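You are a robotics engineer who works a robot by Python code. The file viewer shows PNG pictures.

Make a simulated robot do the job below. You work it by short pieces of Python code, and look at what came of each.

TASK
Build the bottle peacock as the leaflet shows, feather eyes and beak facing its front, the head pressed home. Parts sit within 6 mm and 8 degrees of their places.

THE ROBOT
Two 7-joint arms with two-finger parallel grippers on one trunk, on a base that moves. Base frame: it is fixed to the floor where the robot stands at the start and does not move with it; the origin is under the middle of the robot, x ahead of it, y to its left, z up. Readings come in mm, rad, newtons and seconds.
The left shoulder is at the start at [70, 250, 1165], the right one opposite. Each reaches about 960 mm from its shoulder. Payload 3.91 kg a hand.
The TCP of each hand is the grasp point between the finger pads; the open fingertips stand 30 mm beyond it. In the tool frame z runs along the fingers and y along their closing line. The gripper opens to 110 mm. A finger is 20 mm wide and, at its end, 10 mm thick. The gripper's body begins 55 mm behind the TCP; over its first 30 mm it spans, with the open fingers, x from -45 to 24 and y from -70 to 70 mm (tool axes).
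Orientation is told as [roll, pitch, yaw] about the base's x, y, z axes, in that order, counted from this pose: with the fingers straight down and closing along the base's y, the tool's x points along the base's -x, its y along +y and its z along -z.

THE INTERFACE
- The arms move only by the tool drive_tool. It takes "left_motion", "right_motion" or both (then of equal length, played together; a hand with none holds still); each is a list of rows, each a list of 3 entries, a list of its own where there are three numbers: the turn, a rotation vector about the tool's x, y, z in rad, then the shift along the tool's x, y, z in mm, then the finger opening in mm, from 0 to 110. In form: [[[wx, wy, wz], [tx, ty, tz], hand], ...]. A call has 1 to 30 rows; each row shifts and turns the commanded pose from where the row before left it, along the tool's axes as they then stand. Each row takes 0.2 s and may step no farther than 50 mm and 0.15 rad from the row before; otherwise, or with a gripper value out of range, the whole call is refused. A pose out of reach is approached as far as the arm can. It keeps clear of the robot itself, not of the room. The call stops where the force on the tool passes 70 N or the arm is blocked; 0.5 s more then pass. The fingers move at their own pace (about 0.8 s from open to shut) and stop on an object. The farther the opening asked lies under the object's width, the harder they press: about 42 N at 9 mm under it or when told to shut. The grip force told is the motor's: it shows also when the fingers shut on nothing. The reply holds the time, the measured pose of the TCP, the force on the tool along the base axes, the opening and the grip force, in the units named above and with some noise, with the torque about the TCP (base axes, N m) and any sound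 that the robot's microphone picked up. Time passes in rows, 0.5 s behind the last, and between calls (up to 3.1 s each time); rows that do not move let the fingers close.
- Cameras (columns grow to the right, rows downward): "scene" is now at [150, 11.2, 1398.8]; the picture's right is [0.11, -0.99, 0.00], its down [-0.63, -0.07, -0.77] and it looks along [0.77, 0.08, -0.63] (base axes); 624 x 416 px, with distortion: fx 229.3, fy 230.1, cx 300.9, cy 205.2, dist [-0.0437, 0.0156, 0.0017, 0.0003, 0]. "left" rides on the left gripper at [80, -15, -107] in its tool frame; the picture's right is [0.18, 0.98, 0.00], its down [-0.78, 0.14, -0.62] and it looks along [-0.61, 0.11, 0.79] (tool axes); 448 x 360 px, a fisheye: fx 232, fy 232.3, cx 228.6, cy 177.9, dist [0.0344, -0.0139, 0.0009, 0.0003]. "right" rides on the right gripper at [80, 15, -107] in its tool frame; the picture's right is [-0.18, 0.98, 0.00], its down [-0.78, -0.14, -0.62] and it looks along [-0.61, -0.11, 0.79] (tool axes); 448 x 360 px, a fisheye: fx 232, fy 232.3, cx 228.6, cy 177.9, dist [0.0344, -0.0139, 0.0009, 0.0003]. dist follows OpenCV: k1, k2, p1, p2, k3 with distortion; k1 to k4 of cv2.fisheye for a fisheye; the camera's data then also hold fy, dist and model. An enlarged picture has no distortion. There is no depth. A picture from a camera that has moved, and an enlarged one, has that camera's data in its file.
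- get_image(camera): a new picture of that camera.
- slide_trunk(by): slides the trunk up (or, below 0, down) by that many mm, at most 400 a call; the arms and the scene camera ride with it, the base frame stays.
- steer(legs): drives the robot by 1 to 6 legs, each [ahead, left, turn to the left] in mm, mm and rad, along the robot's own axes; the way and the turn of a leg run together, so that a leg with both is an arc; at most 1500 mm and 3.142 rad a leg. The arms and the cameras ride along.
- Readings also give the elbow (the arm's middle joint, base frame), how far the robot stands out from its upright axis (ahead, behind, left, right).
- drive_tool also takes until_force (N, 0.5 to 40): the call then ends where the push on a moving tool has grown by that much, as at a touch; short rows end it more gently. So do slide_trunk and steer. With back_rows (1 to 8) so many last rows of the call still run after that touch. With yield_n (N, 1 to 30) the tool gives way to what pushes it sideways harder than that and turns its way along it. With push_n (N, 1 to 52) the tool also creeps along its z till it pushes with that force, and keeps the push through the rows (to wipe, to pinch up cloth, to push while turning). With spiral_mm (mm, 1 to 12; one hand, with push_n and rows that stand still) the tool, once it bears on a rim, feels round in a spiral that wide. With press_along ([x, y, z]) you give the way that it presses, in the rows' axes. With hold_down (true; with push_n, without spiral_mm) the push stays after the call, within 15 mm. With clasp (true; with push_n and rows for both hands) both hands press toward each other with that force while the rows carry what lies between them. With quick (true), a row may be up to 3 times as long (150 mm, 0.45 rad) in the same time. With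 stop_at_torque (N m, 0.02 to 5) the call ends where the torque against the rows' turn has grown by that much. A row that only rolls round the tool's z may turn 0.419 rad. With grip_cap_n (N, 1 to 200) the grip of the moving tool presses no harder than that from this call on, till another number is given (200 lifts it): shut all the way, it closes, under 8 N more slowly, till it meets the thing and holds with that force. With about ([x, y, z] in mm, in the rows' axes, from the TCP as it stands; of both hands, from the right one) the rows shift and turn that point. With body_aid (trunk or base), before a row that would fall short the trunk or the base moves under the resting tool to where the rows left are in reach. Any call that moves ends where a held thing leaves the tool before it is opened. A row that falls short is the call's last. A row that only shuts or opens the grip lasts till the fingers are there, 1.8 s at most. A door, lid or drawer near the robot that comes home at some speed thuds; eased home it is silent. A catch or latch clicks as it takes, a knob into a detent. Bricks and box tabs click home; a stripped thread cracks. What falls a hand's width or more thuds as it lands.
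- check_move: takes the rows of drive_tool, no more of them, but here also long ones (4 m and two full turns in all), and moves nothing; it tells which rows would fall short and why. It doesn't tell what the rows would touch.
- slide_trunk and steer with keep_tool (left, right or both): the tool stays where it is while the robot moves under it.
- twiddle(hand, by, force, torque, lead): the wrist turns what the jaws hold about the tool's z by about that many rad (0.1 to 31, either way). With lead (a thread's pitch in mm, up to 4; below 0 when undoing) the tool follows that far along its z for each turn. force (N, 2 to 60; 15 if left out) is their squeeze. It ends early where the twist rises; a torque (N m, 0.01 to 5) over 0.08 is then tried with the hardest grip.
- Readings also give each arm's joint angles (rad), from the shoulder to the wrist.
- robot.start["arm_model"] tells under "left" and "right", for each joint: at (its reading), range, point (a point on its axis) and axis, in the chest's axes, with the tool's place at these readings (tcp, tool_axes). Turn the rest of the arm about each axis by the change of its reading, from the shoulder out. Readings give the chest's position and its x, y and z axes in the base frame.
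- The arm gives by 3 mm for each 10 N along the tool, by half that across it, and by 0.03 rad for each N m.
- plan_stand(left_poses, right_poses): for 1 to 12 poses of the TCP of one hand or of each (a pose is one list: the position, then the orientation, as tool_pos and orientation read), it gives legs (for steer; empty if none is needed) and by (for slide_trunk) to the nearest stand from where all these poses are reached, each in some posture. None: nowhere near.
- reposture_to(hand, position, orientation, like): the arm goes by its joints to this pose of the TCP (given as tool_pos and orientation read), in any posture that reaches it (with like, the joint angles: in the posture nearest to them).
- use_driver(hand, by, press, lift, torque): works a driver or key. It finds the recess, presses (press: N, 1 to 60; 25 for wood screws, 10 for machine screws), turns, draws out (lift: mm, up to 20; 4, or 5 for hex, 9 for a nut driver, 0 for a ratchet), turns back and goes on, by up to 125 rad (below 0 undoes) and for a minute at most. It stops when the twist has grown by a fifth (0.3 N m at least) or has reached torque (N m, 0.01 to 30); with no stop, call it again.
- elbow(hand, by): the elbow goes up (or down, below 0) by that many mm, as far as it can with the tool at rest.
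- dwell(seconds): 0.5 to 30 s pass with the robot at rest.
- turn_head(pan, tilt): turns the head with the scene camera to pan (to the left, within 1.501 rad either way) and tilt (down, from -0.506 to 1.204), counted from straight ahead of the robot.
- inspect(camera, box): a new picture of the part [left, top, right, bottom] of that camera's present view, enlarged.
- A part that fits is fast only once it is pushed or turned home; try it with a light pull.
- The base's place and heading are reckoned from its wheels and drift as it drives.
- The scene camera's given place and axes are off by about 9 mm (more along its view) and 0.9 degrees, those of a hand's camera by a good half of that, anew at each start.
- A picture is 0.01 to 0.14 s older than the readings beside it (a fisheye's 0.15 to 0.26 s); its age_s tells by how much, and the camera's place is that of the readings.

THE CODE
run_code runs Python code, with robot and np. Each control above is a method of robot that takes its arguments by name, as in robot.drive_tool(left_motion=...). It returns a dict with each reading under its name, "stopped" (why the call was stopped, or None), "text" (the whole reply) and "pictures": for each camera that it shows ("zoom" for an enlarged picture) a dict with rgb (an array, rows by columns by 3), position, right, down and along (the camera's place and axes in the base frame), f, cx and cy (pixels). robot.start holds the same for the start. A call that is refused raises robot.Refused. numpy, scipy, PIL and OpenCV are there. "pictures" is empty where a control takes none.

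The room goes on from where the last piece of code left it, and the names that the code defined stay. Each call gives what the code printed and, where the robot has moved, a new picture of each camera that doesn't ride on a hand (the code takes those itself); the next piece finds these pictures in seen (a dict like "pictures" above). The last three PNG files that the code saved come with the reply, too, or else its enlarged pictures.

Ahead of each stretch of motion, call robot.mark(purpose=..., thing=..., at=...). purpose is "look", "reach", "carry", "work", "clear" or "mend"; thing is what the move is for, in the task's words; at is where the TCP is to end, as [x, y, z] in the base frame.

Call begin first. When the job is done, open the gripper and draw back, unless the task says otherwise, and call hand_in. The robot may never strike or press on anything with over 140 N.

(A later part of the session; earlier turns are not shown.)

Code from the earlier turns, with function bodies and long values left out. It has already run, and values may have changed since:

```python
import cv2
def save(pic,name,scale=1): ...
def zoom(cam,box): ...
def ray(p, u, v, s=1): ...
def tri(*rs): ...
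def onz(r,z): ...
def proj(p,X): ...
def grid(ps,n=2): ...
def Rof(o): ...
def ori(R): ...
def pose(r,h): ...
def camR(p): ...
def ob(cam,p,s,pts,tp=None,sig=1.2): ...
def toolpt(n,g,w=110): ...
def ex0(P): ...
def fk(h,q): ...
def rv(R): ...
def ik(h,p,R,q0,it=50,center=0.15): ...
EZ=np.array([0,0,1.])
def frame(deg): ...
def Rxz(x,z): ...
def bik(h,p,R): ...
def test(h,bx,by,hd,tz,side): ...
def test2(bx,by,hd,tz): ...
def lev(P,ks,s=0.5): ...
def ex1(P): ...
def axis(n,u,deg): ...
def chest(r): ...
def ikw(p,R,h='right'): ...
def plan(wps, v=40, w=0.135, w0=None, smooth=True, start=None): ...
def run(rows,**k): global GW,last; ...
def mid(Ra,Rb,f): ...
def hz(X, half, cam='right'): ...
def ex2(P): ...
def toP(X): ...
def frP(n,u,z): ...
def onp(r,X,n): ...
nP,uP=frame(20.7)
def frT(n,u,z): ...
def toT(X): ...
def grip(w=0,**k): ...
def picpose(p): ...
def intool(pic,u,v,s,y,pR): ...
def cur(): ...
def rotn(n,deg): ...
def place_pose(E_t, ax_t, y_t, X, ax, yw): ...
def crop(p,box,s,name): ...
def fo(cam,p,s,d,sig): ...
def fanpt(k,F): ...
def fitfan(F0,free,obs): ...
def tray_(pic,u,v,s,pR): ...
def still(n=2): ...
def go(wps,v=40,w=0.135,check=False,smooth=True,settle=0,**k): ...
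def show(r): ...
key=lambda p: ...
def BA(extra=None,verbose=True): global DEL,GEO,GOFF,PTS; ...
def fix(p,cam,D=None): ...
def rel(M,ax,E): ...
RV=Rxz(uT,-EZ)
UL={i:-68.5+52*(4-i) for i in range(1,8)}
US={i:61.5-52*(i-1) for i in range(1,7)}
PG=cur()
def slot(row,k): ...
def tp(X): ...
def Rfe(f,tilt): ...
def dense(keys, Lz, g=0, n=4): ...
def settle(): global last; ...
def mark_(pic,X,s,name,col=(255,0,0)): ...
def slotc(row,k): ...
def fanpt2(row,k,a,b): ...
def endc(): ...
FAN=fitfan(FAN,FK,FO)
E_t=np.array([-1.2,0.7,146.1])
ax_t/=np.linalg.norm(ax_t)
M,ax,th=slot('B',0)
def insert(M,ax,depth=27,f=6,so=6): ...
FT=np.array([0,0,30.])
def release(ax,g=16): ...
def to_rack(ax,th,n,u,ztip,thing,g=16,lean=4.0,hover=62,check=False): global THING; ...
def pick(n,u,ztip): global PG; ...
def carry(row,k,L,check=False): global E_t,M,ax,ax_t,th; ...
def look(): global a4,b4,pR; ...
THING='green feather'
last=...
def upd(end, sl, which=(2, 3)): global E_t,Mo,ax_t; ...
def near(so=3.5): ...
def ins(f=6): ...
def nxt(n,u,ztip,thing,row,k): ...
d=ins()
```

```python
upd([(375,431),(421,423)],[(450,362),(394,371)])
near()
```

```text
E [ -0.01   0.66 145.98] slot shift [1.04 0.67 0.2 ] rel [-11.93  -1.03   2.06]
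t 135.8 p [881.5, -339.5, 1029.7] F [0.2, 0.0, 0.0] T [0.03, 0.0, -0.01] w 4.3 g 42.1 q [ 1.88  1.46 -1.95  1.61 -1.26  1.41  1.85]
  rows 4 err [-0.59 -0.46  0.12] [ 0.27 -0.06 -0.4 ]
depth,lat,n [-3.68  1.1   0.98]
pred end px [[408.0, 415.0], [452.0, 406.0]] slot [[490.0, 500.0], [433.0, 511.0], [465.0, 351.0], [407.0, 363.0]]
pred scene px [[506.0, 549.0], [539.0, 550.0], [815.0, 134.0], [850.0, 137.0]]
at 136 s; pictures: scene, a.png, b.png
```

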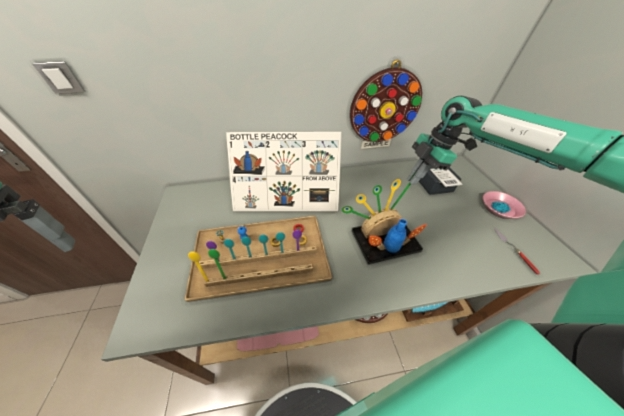

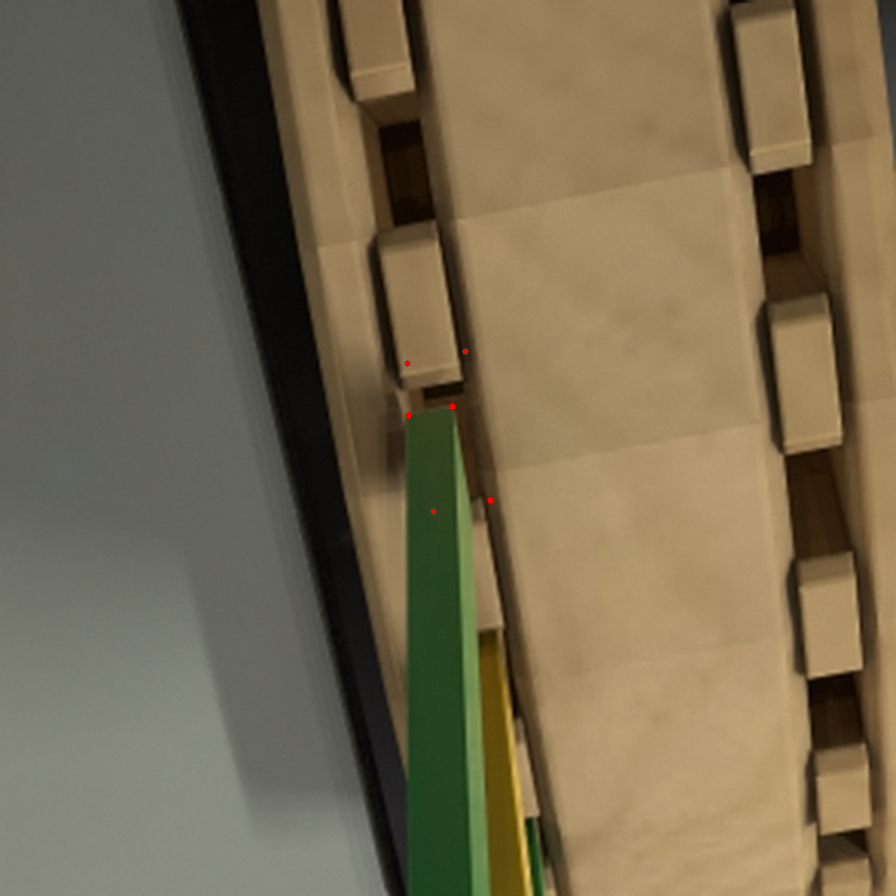

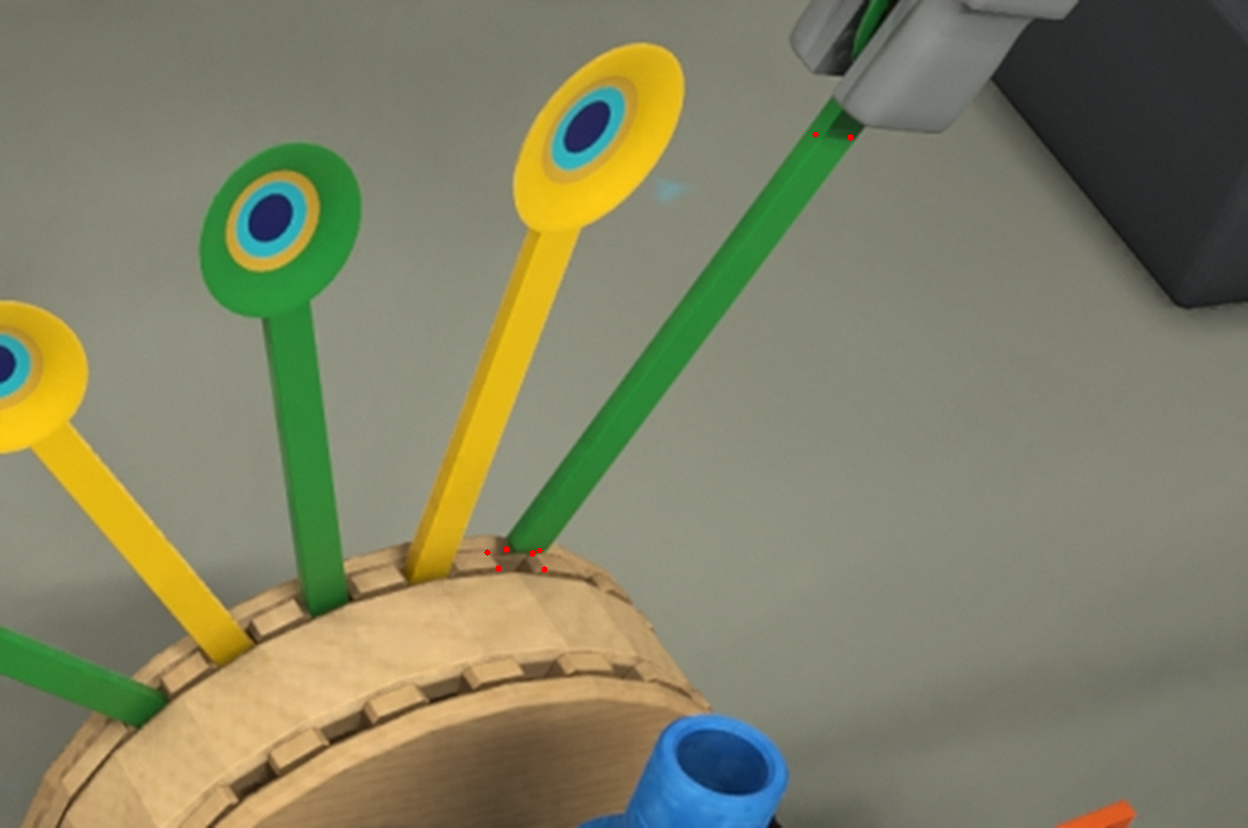

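```python
upd(None,[(459,366),(401,376)])
d=ins()
if 23<d<28.5: nxt(630.3,UL[1],901.5,'yellow feather','B',5)
```

```text
E [ -0.01   0.66 145.98] slot shift [0.61 0.87 0.26] rel [-3.68  0.19  0.37]
t 138.6 p [878.3, -330.9, 1001.3] F [0.7, 0.6, -0.3] T [0.06, -0.06, 0.01] w 4.3 g 41.9 q [ 1.83  1.44 -1.96  1.62 -1.27  1.34  1.85]
  >> ["stopped in row 10 (right hand): the force on the tool changed by as much as was asked; the commanded pose now lies on the row's line, as far along as "]
  rows 10 err [ 1.13 -0.75  3.05] [-0.15 -0.13  0.11]
depth,lat,n [26.76 -0.67  0.88]
t 139.2 p [878.5, -331.4, 1000.9] F [-0.2, 0.4, 0.2] T [0.01, 0.03, -0.04] w 15.4 g 0.2 q [ 1.82  1.44 -1.96  1.61 -1.27  1.34  1.85]
t 145.8 p [584.1, 258.2, 993.6] F [0.1, -0.1, -0.1] T [0.02, 0.03, -0.03] w 40.1 g 0.0 q [ 1.65  0.05 -1.78  1.45 -1.47  1.38  0.06]
  rows 27 err [-3.13 -0.16  0.95] [-0.2   0.24 -0.14]
t 147.2 p [586.7, 257.2, 930.3] F [0.5, 0.1, 0.8] T [-0.01, 0.02, -0.04] w 37.5 g 0.0 q [ 1.57  0.04 -1.84  1.42 -1.54  1.3   0.06]
  rows 6 err [ 1.14 -0.09 -0.38] [ 0.21 -0.2  -0.03]
t 148.6 p [582.6, 256.7, 931.4] F [0.3, -0.2, -0.3] T [-0.01, -0.02, 0.03] w 4.5 g 42.0 q [ 1.57  0.04 -1.84  1.43 -1.54  1.31  0.07]
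grip at [630.46  88.29 931.83]
rows 29
t 155.5 p [907.7, -398.8, 1007.7] F [0.3, -0.5, -0.3] T [-0.01, -0.01, -0.01] w 4.5 g 41.9 q [ 1.67  1.48 -1.83  1.31 -0.93  1.44  1.48]
  rows 29 err [ 3.98 -0.44 -3.6 ] [ 0.37 -0.02  0.03]
settled after 1
depth,lat,n [-11.93  -2.82   3.97]
pred end px [[364.0, 418.0], [408.0, 410.0]] slot [[487.0, 510.0], [432.0, 520.0], [465.0, 366.0], [409.0, 377.0]]
pred scene px [[501.0, 505.0], [525.0, 515.0], [927.0, 121.0], [951.0, 133.0]]
at 156 s; pictures: scene, a.png, b.png
```

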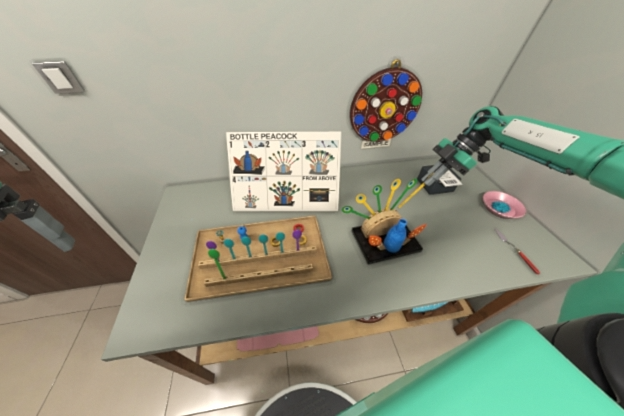

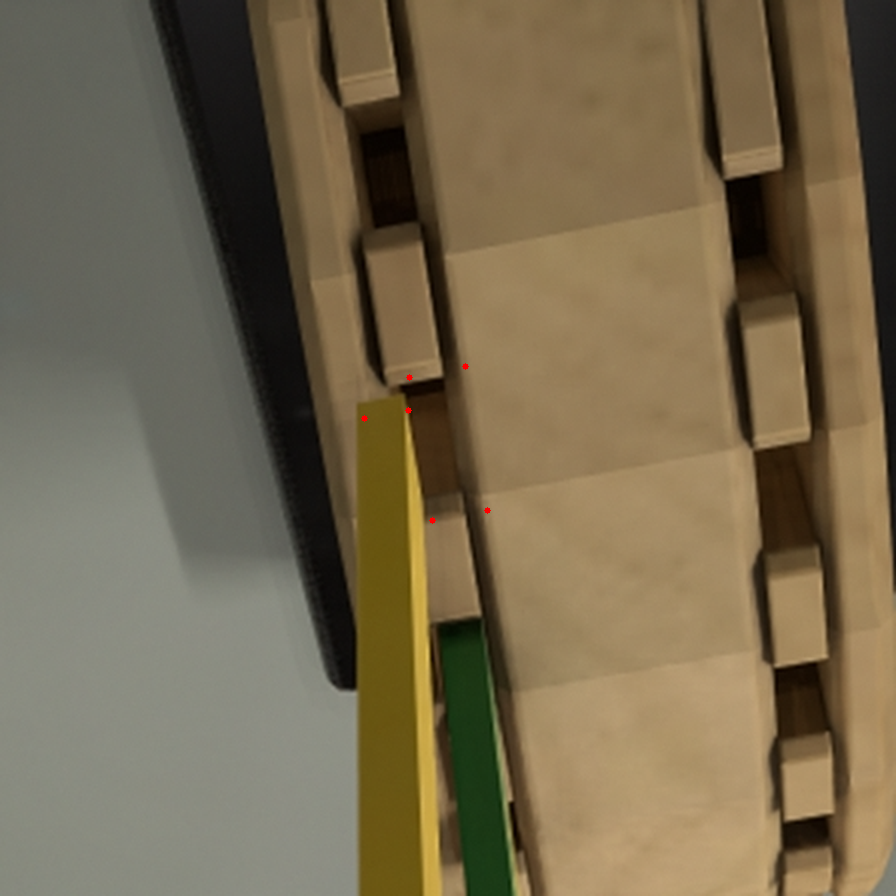

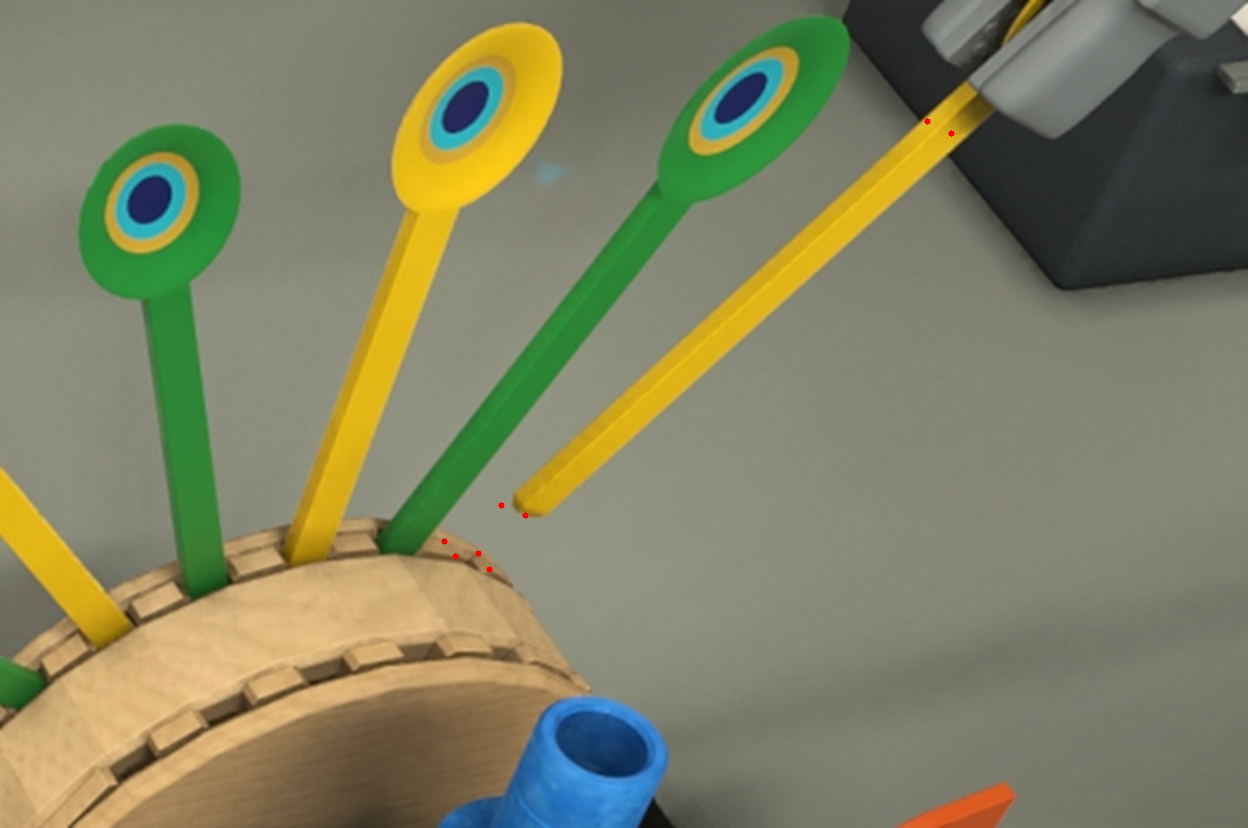

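```python
upd([(358,404),(404,395)],[(440,364),(384,373)])
near()
```

```text
E [  0.8    0.63 146.23] slot shift [ 1.89 -0.5  -0.33] rel [-11.93  -3.33   2.25]
t 156.9 p [902.5, -392.0, 1003.5] F [-0.1, -0.6, 0.5] T [-0.01, 0.03, 0.02] w 4.5 g 42.0 q [ 1.66  1.48 -1.83  1.34 -0.94  1.42  1.5 ]
  rows 4 err [-2.32  0.64  1.27] [-0.32  0.04 -0.01]
depth,lat,n [-3.79  0.57 -0.36]
pred end px [[421.0, 403.0], [465.0, 394.0]] slot [[487.0, 499.0], [431.0, 510.0], [462.0, 350.0], [404.0, 361.0]]
pred scene px [[472.0, 544.0], [497.0, 553.0], [891.0, 159.0], [915.0, 171.0]]
at 157 s; pictures: scene, a.png, b.png
```

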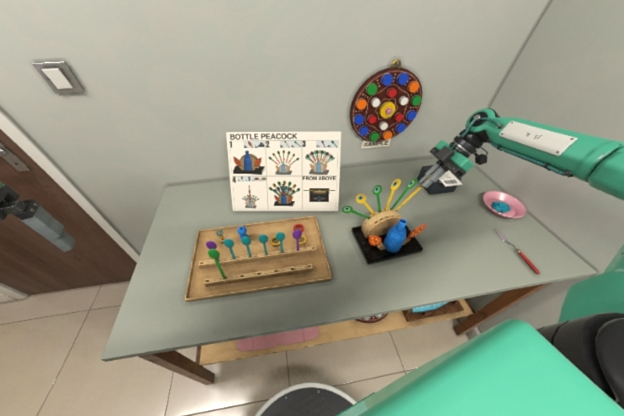

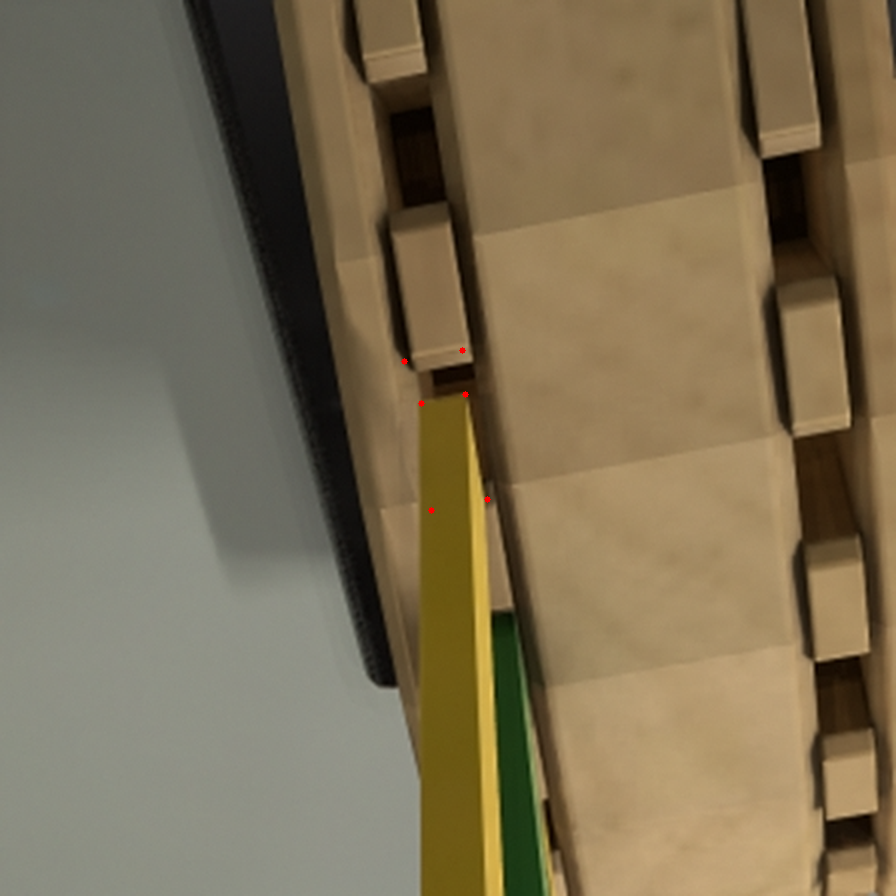

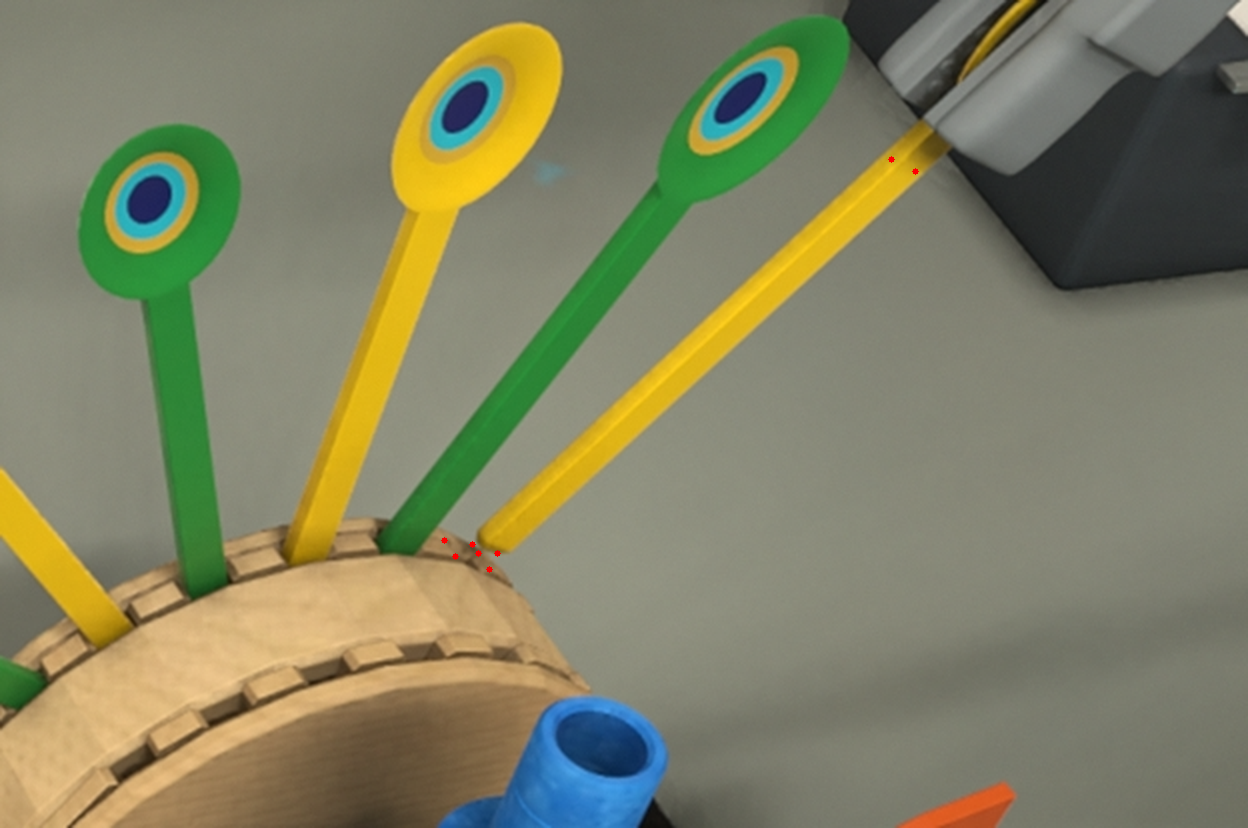

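```python
upd(None,[(470,346),(412,356)])
d=ins()
print('box',toP(onz(ray(fix(seen['scene'],'scene'),431,194),781)))
if 23<d<28.5:
    release(ax);to_rack(ax,th,630.3,UL[2],901.5,'green feather');pick(630.3,UL[2],901.5)
    wp=carry('B',6,0,check=True)
    print(robot.check_move(right_motion=plan(wp[-9:]+[(wp[-1][0]-ax*42,wp[-1][1],0)],v=200,w=3,smooth=False)[:0]+plan(wp+[(wp[-1][0]-ax*42,wp[-1][1],0)],v=80,w=.3))['text'])
```

```text
E [  0.8    0.63 146.23] slot shift [-0.66 -0.19 -0.12] rel [-3.79  0.8   0.3 ]
t 159.2 p [897.1, -376.6, 976.1] F [0.1, -1.2, 5.2] T [0.2, 0.03, -0.02] w 4.5 g 42.4 q [ 1.6   1.47 -1.85  1.36 -0.91  1.34  1.48]
  rows 10 err [ 1.97 -1.14 -0.24] [0.58 0.33 0.03]
depth,lat,n [29.23  0.08  1.19]
box [ 207.78 -310.73  781.  ]
at 159 s; pictures: scene
```

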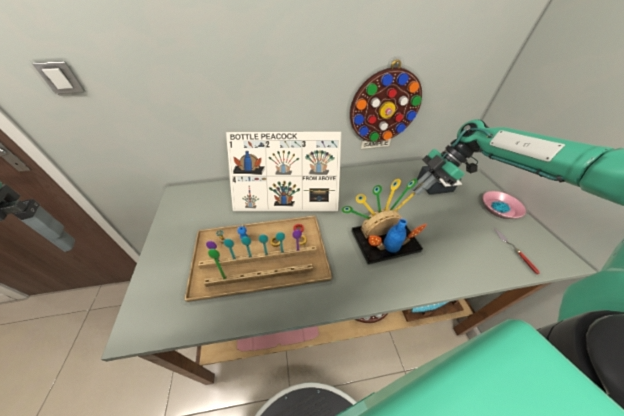

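```python
def basecheck(name='b.png'):
    b=zoom('scene',[335,170,450,266]);B=fix(b,'scene')
    g=cv2.GaussianBlur(b['rgb'].astype(np.float32).mean(2),(0,0),1.0)
    for k in ('dFL','dML','dFR'):
        u,v=proj(B,PTS[k])[0];iu,iv=int(round(u)),int(round(v));w=g[iv-7:iv+8,iu-7:iu+8];w=np.clip(w-(w.max()+np.median(w))/2,0,None)
        yy,xx=np.mgrid[-7:8,-7:8];print(k,toP(onz(ray(B,iu+(w*xx).sum()/w.sum(),iv+(w*yy).sum()/w.sum()),PTS[k][2]))-toP(PTS[k]),end=' ')
    print();save(b,name,2);return b
basecheck()
a5=hz(tp([0,0,70]),50);save(a5,'a.png',1.5)
```

```text
dFL [ 0.08  0.3  -0.  ] dML [-0.02  0.08  0.  ] dFR [-0.16 -0.17  0.  ]
at 159 s; pictures: b.png, a.png
```

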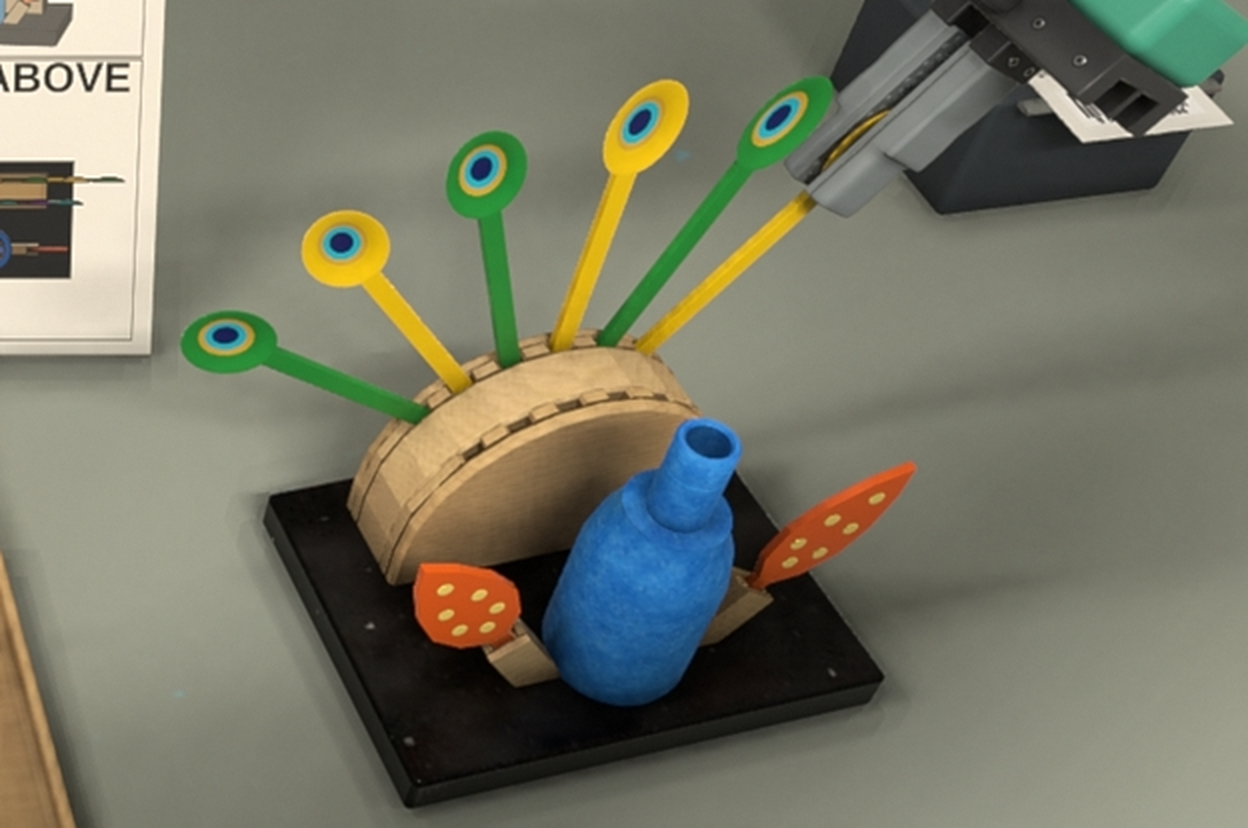

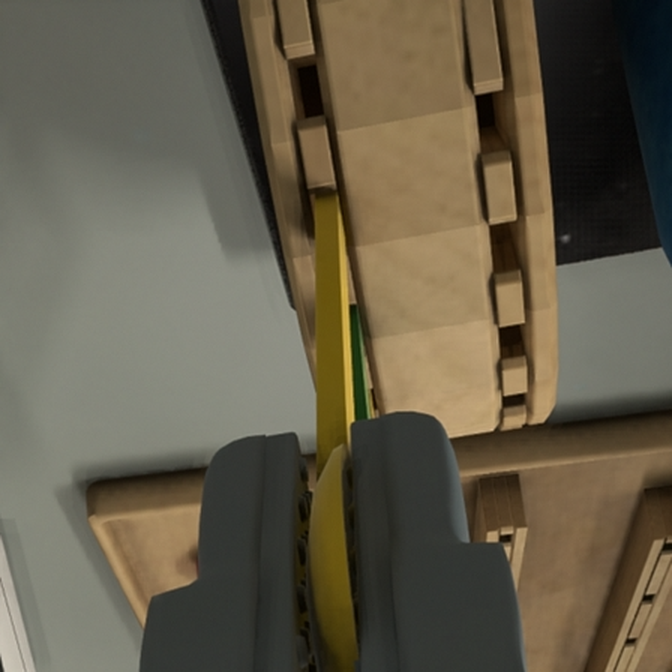

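```python
release(ax);to_rack(ax,th,630.3,UL[2],901.5,'green feather');pick(630.3,UL[2],901.5)
wp=carry('B',6,0,check=True)
print(robot.check_move(right_motion=plan(wp+[(wp[-1][0]-ax*42,wp[-1][1],0)],v=80,w=.3))['text'])
for w in wp[::2]: print(toP(w[0]+w[1]@E_t),toP(w[0]))
```

```text
t 160.2 p [897.2, -376.1, 974.2] F [0.0, 0.5, -0.5] T [0.02, 0.02, 0.01] w 15.6 g 0.0 q [ 1.6   1.46 -1.85  1.36 -0.9   1.34  1.48]
t 166.1 p [593.1, 210.0, 984.2] F [1.8, 0.8, 0.4] T [0.02, 0.02, 0.0] w 39.7 g 0.2 q [ 1.62  0.18 -1.75  1.61 -1.53  1.4   0.11]
  rows 27 err [ -7.03  -0.39 -10.11] [-0.59 -0.41  0.01]
t 168.5 p [601.7, 206.5, 931.4] F [0.5, -0.6, 0.6] T [0.02, -0.01, 0.03] w 37.6 g 0.0 q [ 1.55  0.18 -1.8   1.58 -1.6   1.34  0.09]
  rows 5 err [ 0.57 -2.24 -1.17] [-0.2  -0.37  0.14]
t 170.0 p [597.3, 208.1, 932.0] F [-0.2, 0.6, -0.2] T [-0.03, 0.02, 0.0] w 4.6 g 41.3 q [ 1.55  0.18 -1.79  1.58 -1.6   1.34  0.09]
grip at [631.55  35.42 932.37]
rows 30
every row is in reach
every row is in reach
[ 14.28 548.88 819.6 ] [ 13.51 549.25 966.37]
[ 28.75 541.74 859.8 ] [  28.03  542.21 1006.57]
[ 44.2  534.45 900.  ] [  43.56  535.01 1046.77]
[ 37.05 423.06 919.  ] [  36.73  423.86 1065.77]
[ 29.9  311.68 938.  ] [  29.97  312.53 1084.77]
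[ 37.02 103.94 946.5 ] [  37.7    57.36 1085.68]
[  44.14 -103.8   955.  ] [  44.98 -193.11 1071.47]
[  63.14 -101.3   927.85] [  63.96 -202.78 1033.89]
[ 82.14 -98.8  900.7 ] [  82.94 -211.24  995.04]
[ 84.14 -81.98 886.53] [  84.94 -194.41  980.86]
[ 86.14 -65.15 872.35] [  86.94 -177.59  966.69]
at 170 s; pictures: scene
```

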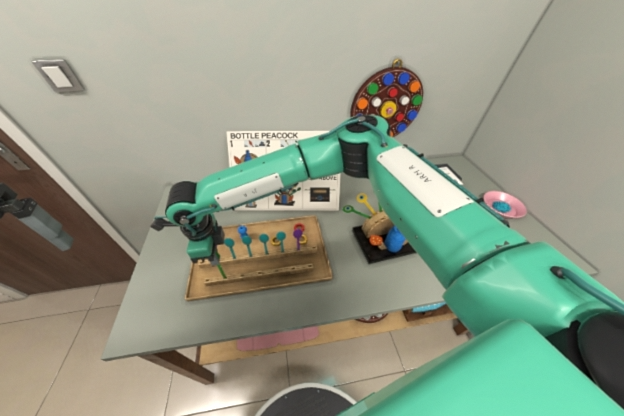

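```python
def carry(row,k,L,check=False):
    global E_t,ax_t,M,ax,th
    M,ax,th=slot(row,k)
    E_t=np.array([0.3,0.66,PG[0][2]-785.6]);ax_t=np.array([0,0,-1.])
    if not check: robot.mark(purpose='carry',thing=THING,at=(M+ax*(E_t[2]-25)).tolist())
    p,R=cur();E0=p+R@E_t;e=toT(E0)
    app=M+ax*58;q=toP(app);nf=FAN['n'+row]
    k1=E0+EZ*34
    if row=='B':
        k2=frT(e[0]+32,e[1]-12,900); k3=frT(e[0]+36,min(e[1]-50,-200),945)
    else:
        k2=frT(e[0]-28,e[1]-12,890); k3=frT(e[0]-45,min(e[1]-50,-230),950)
    if th>10:
        k4=frP(nf-(30 if row=='B' else 38),q[1]+15,max(q[2]+18,935)); t4=th*.7
    elif th>-30:
        k4=frP(nf-(42 if row=='B' else 38),q[1]+(0 if th>-10 else -8),max(q[2]+8,960)); t4=th*.75
    else:
        k4=frP(nf-(42 if row=='B' else 38),q[1]-16,max(q[2]+22,932 if row=='B' else 950)); t4=th*.85
    k5=app-nP*4
    d=np.array([np.linalg.norm(b-a) for a,b in ((k1,k2),(k2,k3),(k3,k4),(k4,k5))])*[0.8,1,1,0.6];f=np.cumsum(d)/d.sum()
    keys=[(k1,0,0,30),(k2,f[0],0,40),(k3,f[1],0,44),(k4,f[2],t4,44),(k5,1,th,26),(M+ax*14,1,th,16)]
    wp=[(p+EZ*34,RV,0,17)]+dense(keys,E_t)
    rows=plan(wp,w=0.147);print('rows',len(rows))
    if check: print(robot.check_move(right_motion=rows[:30])['text']);return wp
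    go(wp,w=0.147);settle();look()
carry('B',6,0)
```

```text
rows 30
t 177.1 p [922.3, -445.4, 965.6] F [-0.6, -0.1, 0.3] T [-0.01, 0.01, 0.0] w 4.6 g 42.5 q [ 1.48  1.38 -1.9   0.95 -0.51  1.56  1.11]
  rows 30 err [ 0.24  1.09 -1.28] [ 0.21 -0.07 -0.13]
settled after 1
depth,lat,n [-12.41   0.03   1.07]
pred end px [[406.0, 440.0], [450.0, 432.0]] slot [[489.0, 502.0], [434.0, 512.0], [465.0, 357.0], [409.0, 368.0]]
pred scene px [[492.0, 484.0], [506.0, 500.0], [983.0, 168.0], [994.0, 187.0]]
at 178 s; pictures: scene, a.png, b.png
```

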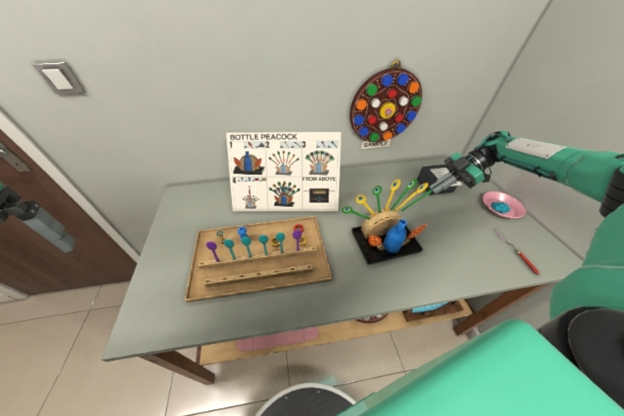

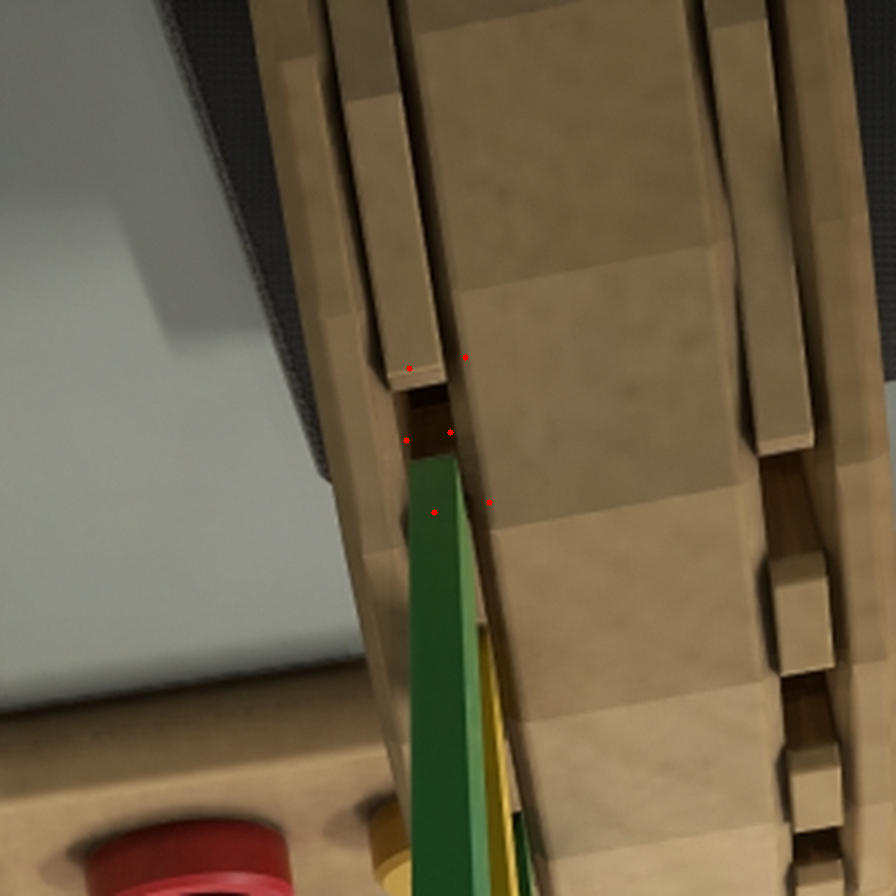

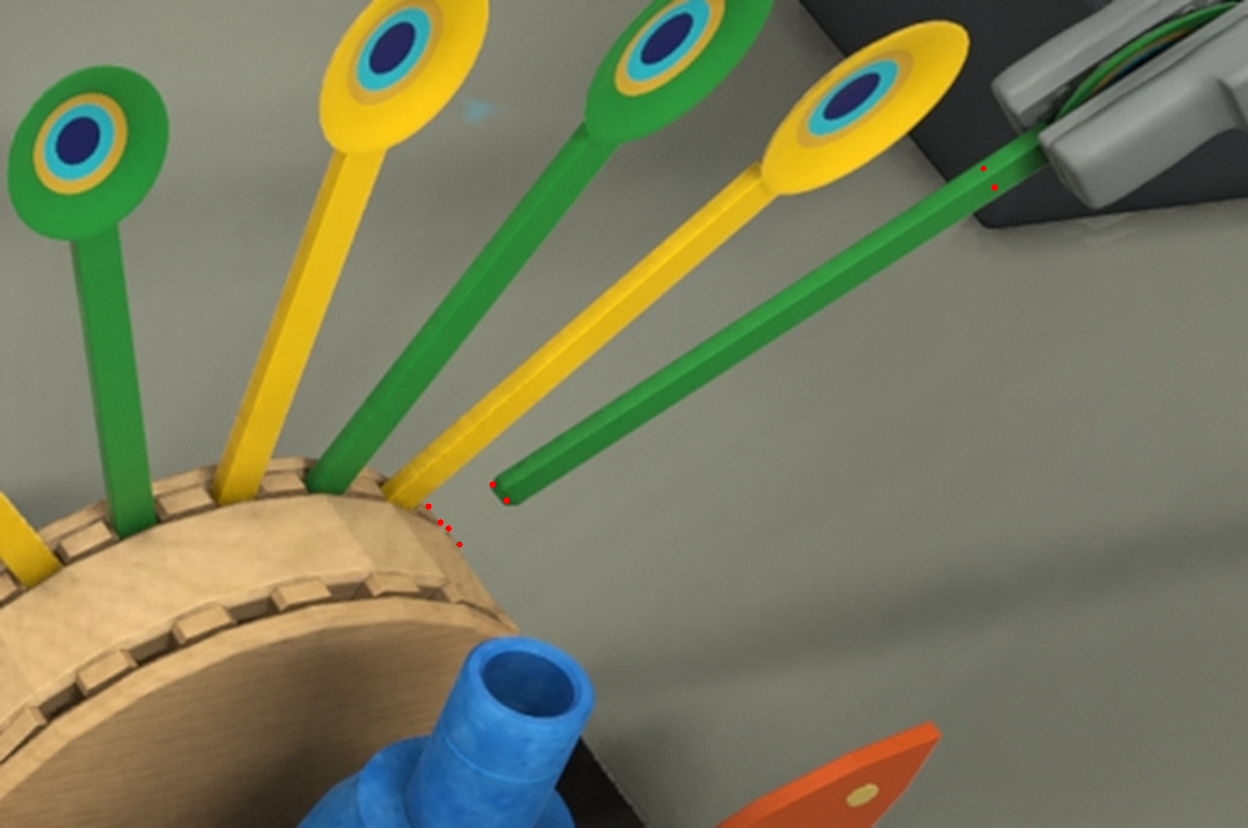

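```python
upd([(409,462),(455,454)],[(442,365),(387,375)])
near()
```

```text
E [ -1.35   0.66 146.77] slot shift [1.84 0.15 0.18] rel [-12.42   1.44  -0.76]
t 178.5 p [922.0, -437.4, 958.5] F [-0.3, -0.2, 0.2] T [0.01, 0.04, 0.05] w 4.6 g 41.9 q [ 1.46  1.38 -1.9   0.96 -0.5   1.54  1.11]
  rows 4 err [ 0.61 -0.14 -1.52] [ 0.12 -0.03 -0.12]
depth,lat,n [-2.79 -0.89  2.7 ]
pred end px [[380.0, 396.0], [424.0, 388.0]] slot [[487.0, 506.0], [431.0, 516.0], [464.0, 359.0], [406.0, 371.0]]
pred scene px [[448.0, 507.0], [463.0, 523.0], [933.0, 194.0], [944.0, 213.0]]
at 179 s; pictures: scene, a.png, b.png
```

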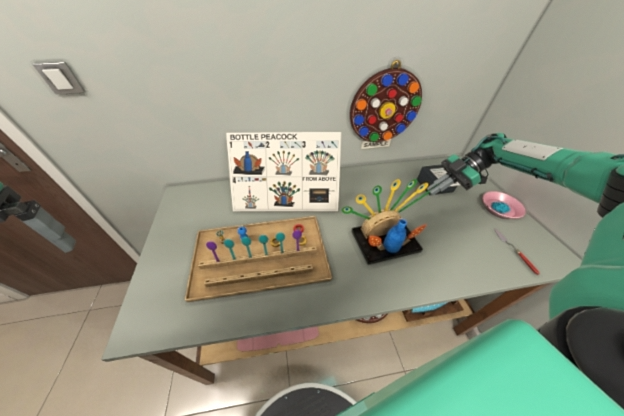

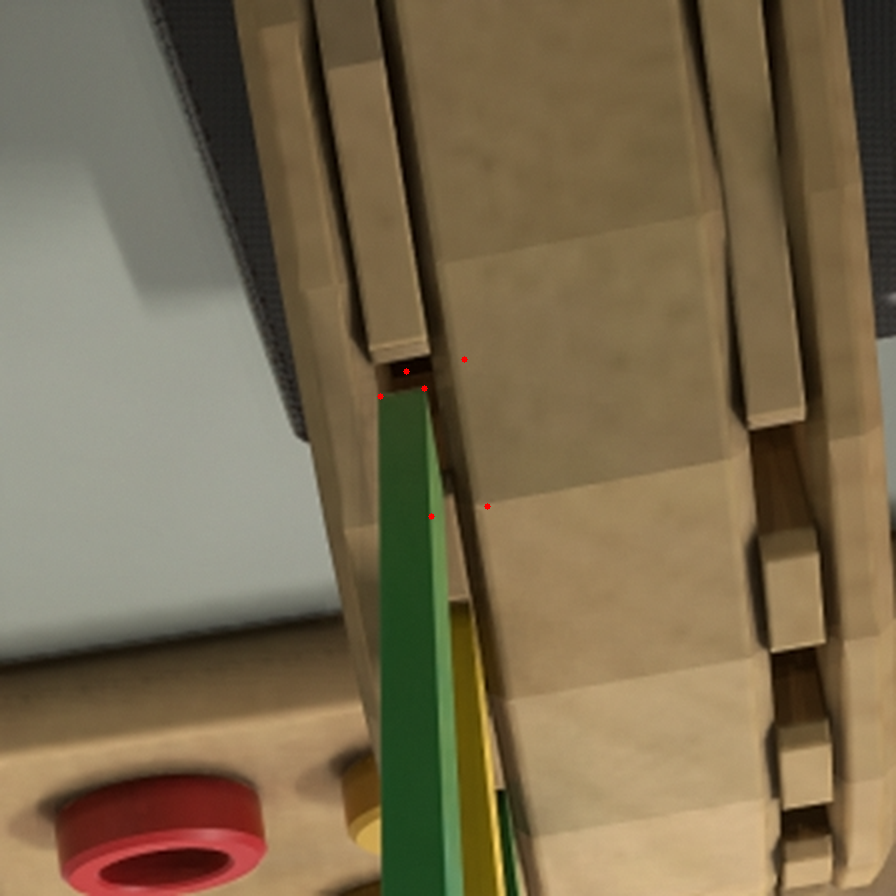

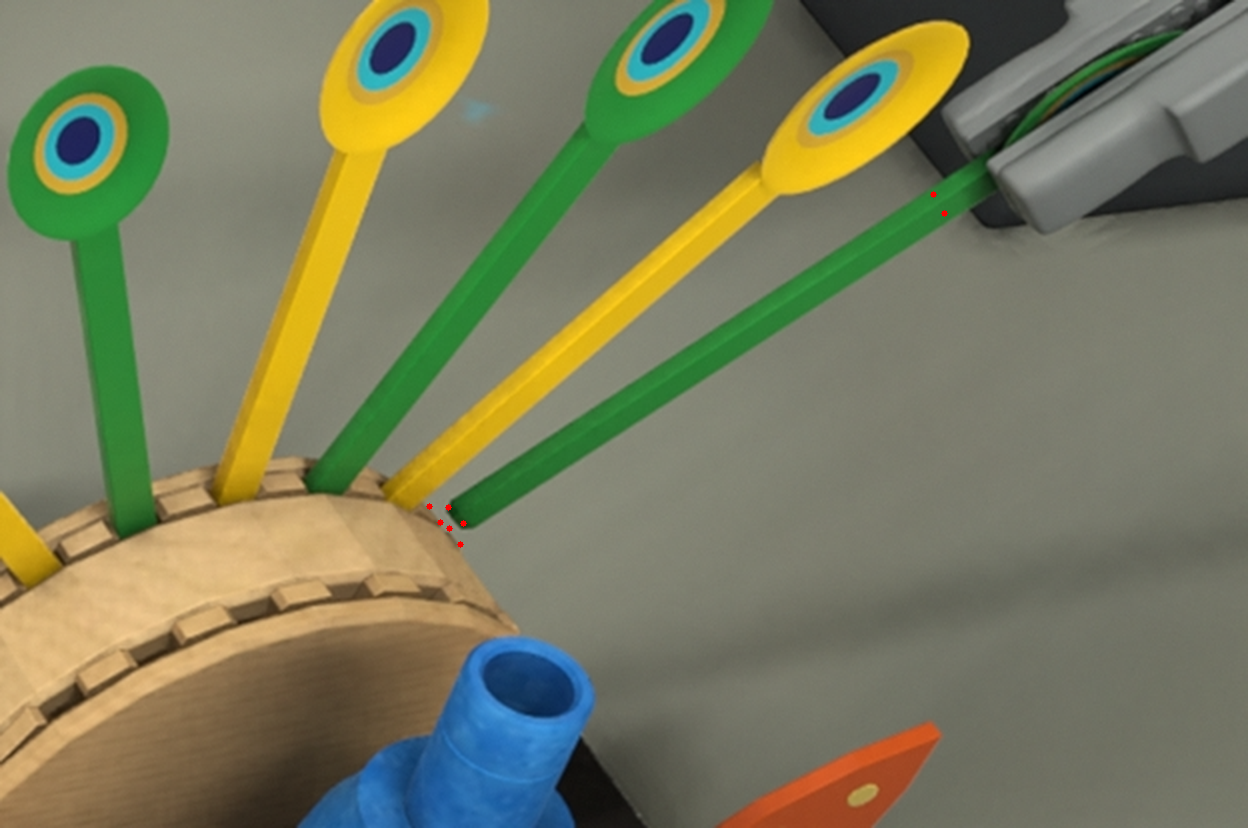

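```python
def to_rack(ax,th,n,u,ztip,thing,g=16,lean=3.5,hover=62,check=False):
    global THING
    THING=thing
    p,R=cur();F0=p+R@FT;F1=F0+ax*56;q=toP(F1)
    tgt=frT(n+lean,u,ztip)
    if not check: robot.mark(purpose='reach',thing=thing,at=(frT(n,u,ztip)+EZ*30).tolist())
    k2=frP(22,q[1]*(0.6 if th<0 else 1.0)+15,max(q[2]+20,1012))
    km=frP(24,max(150,toP(k2)[1]+60),1012)
    k4=tgt+EZ*hover; k3=km+(k4-km)*.8; k3[2]=k4[2]+32
    d=np.array([np.linalg.norm(b-a) for a,b in ((F1,k2),(k2,km),(km,k3),(k3,k4))])*[1.2,1,1,1.0];f=1-np.cumsum(d)/d.sum()
    w1=[(p+ax*56,R,g,22)]
    w2=dense([(F1,1,th,40),(k2,f[0],th*.6,36),(km,f[1],th*.15,44),(k3,f[2],0,42),(k4,0,0,22)],FT)
    w2=[(a,b,g+(38-g)*np.clip((i-7)/6,0,1),v) for i,(a,b,_,v) in enumerate(w2)]
    go(w1+w2,w=0.147,check=check)
    if check or last['stopped']: return
    go([(tgt+EZ*45,RV,38,24),(tgt+EZ*30,RV,36,14)],settle=1)
upd(None,[(426,339),(369,349)])
d=ins()
if 23<d<30:
    release(ax);to_rack(ax,th,694.7,US[5],872,'teal feather',hover=52)
    a1=hz(tp([0,0,40]),60);save(a1,'a.png',1.5);b1=basecheck()
```

```text
E [ -1.35   0.66 146.77] slot shift [ 2.52 -1.32 -1.56] rel [-2.79  1.16  0.17]
t 180.6 p [913.9, -417.9, 938.3] F [0.8, -2.7, 4.9] T [0.42, 0.11, -0.08] w 4.6 g 41.8 q [ 1.42  1.37 -1.9   1.01 -0.48  1.47  1.1 ]
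  rows 9 err [ 0.02 -2.69  1.43] [0.55 0.03 0.18]
depth,lat,n [27.13  0.8  -1.  ]
t 182.2 p [913.9, -417.8, 938.2] F [0.1, 0.8, -0.1] T [-0.03, 0.02, -0.03] w 15.3 g 0.1 q [ 1.42  1.37 -1.9   1.01 -0.48  1.48  1.1 ]
t 189.0 p [710.6, 53.7, 947.0] F [-0.8, 0.5, 0.4] T [0.0, 0.0, 0.03] w 37.6 g 0.0 q [ 1.56  0.61 -1.79  1.79 -1.64  1.37 -0.13]
  rows 27 err [-1.77  2.89 -8.58] [-0.95 -0.38  0.15]
t 190.5 p [711.1, 50.8, 903.3] F [0.3, 0.1, -0.3] T [-0.03, -0.01, 0.0] w 35.8 g 0.1 q [ 1.5   0.61 -1.82  1.76 -1.69  1.29 -0.13]
  rows 5 err [-0.06 -0.92  1.4 ] [-0.01  0.1  -0.33]
dFL [0.07 0.47 0.  ] dML [-0.04  0.21  0.  ] dFR [-0.09 -0.05  0.  ]
at 191 s; pictures: scene, a.png, b.png
```

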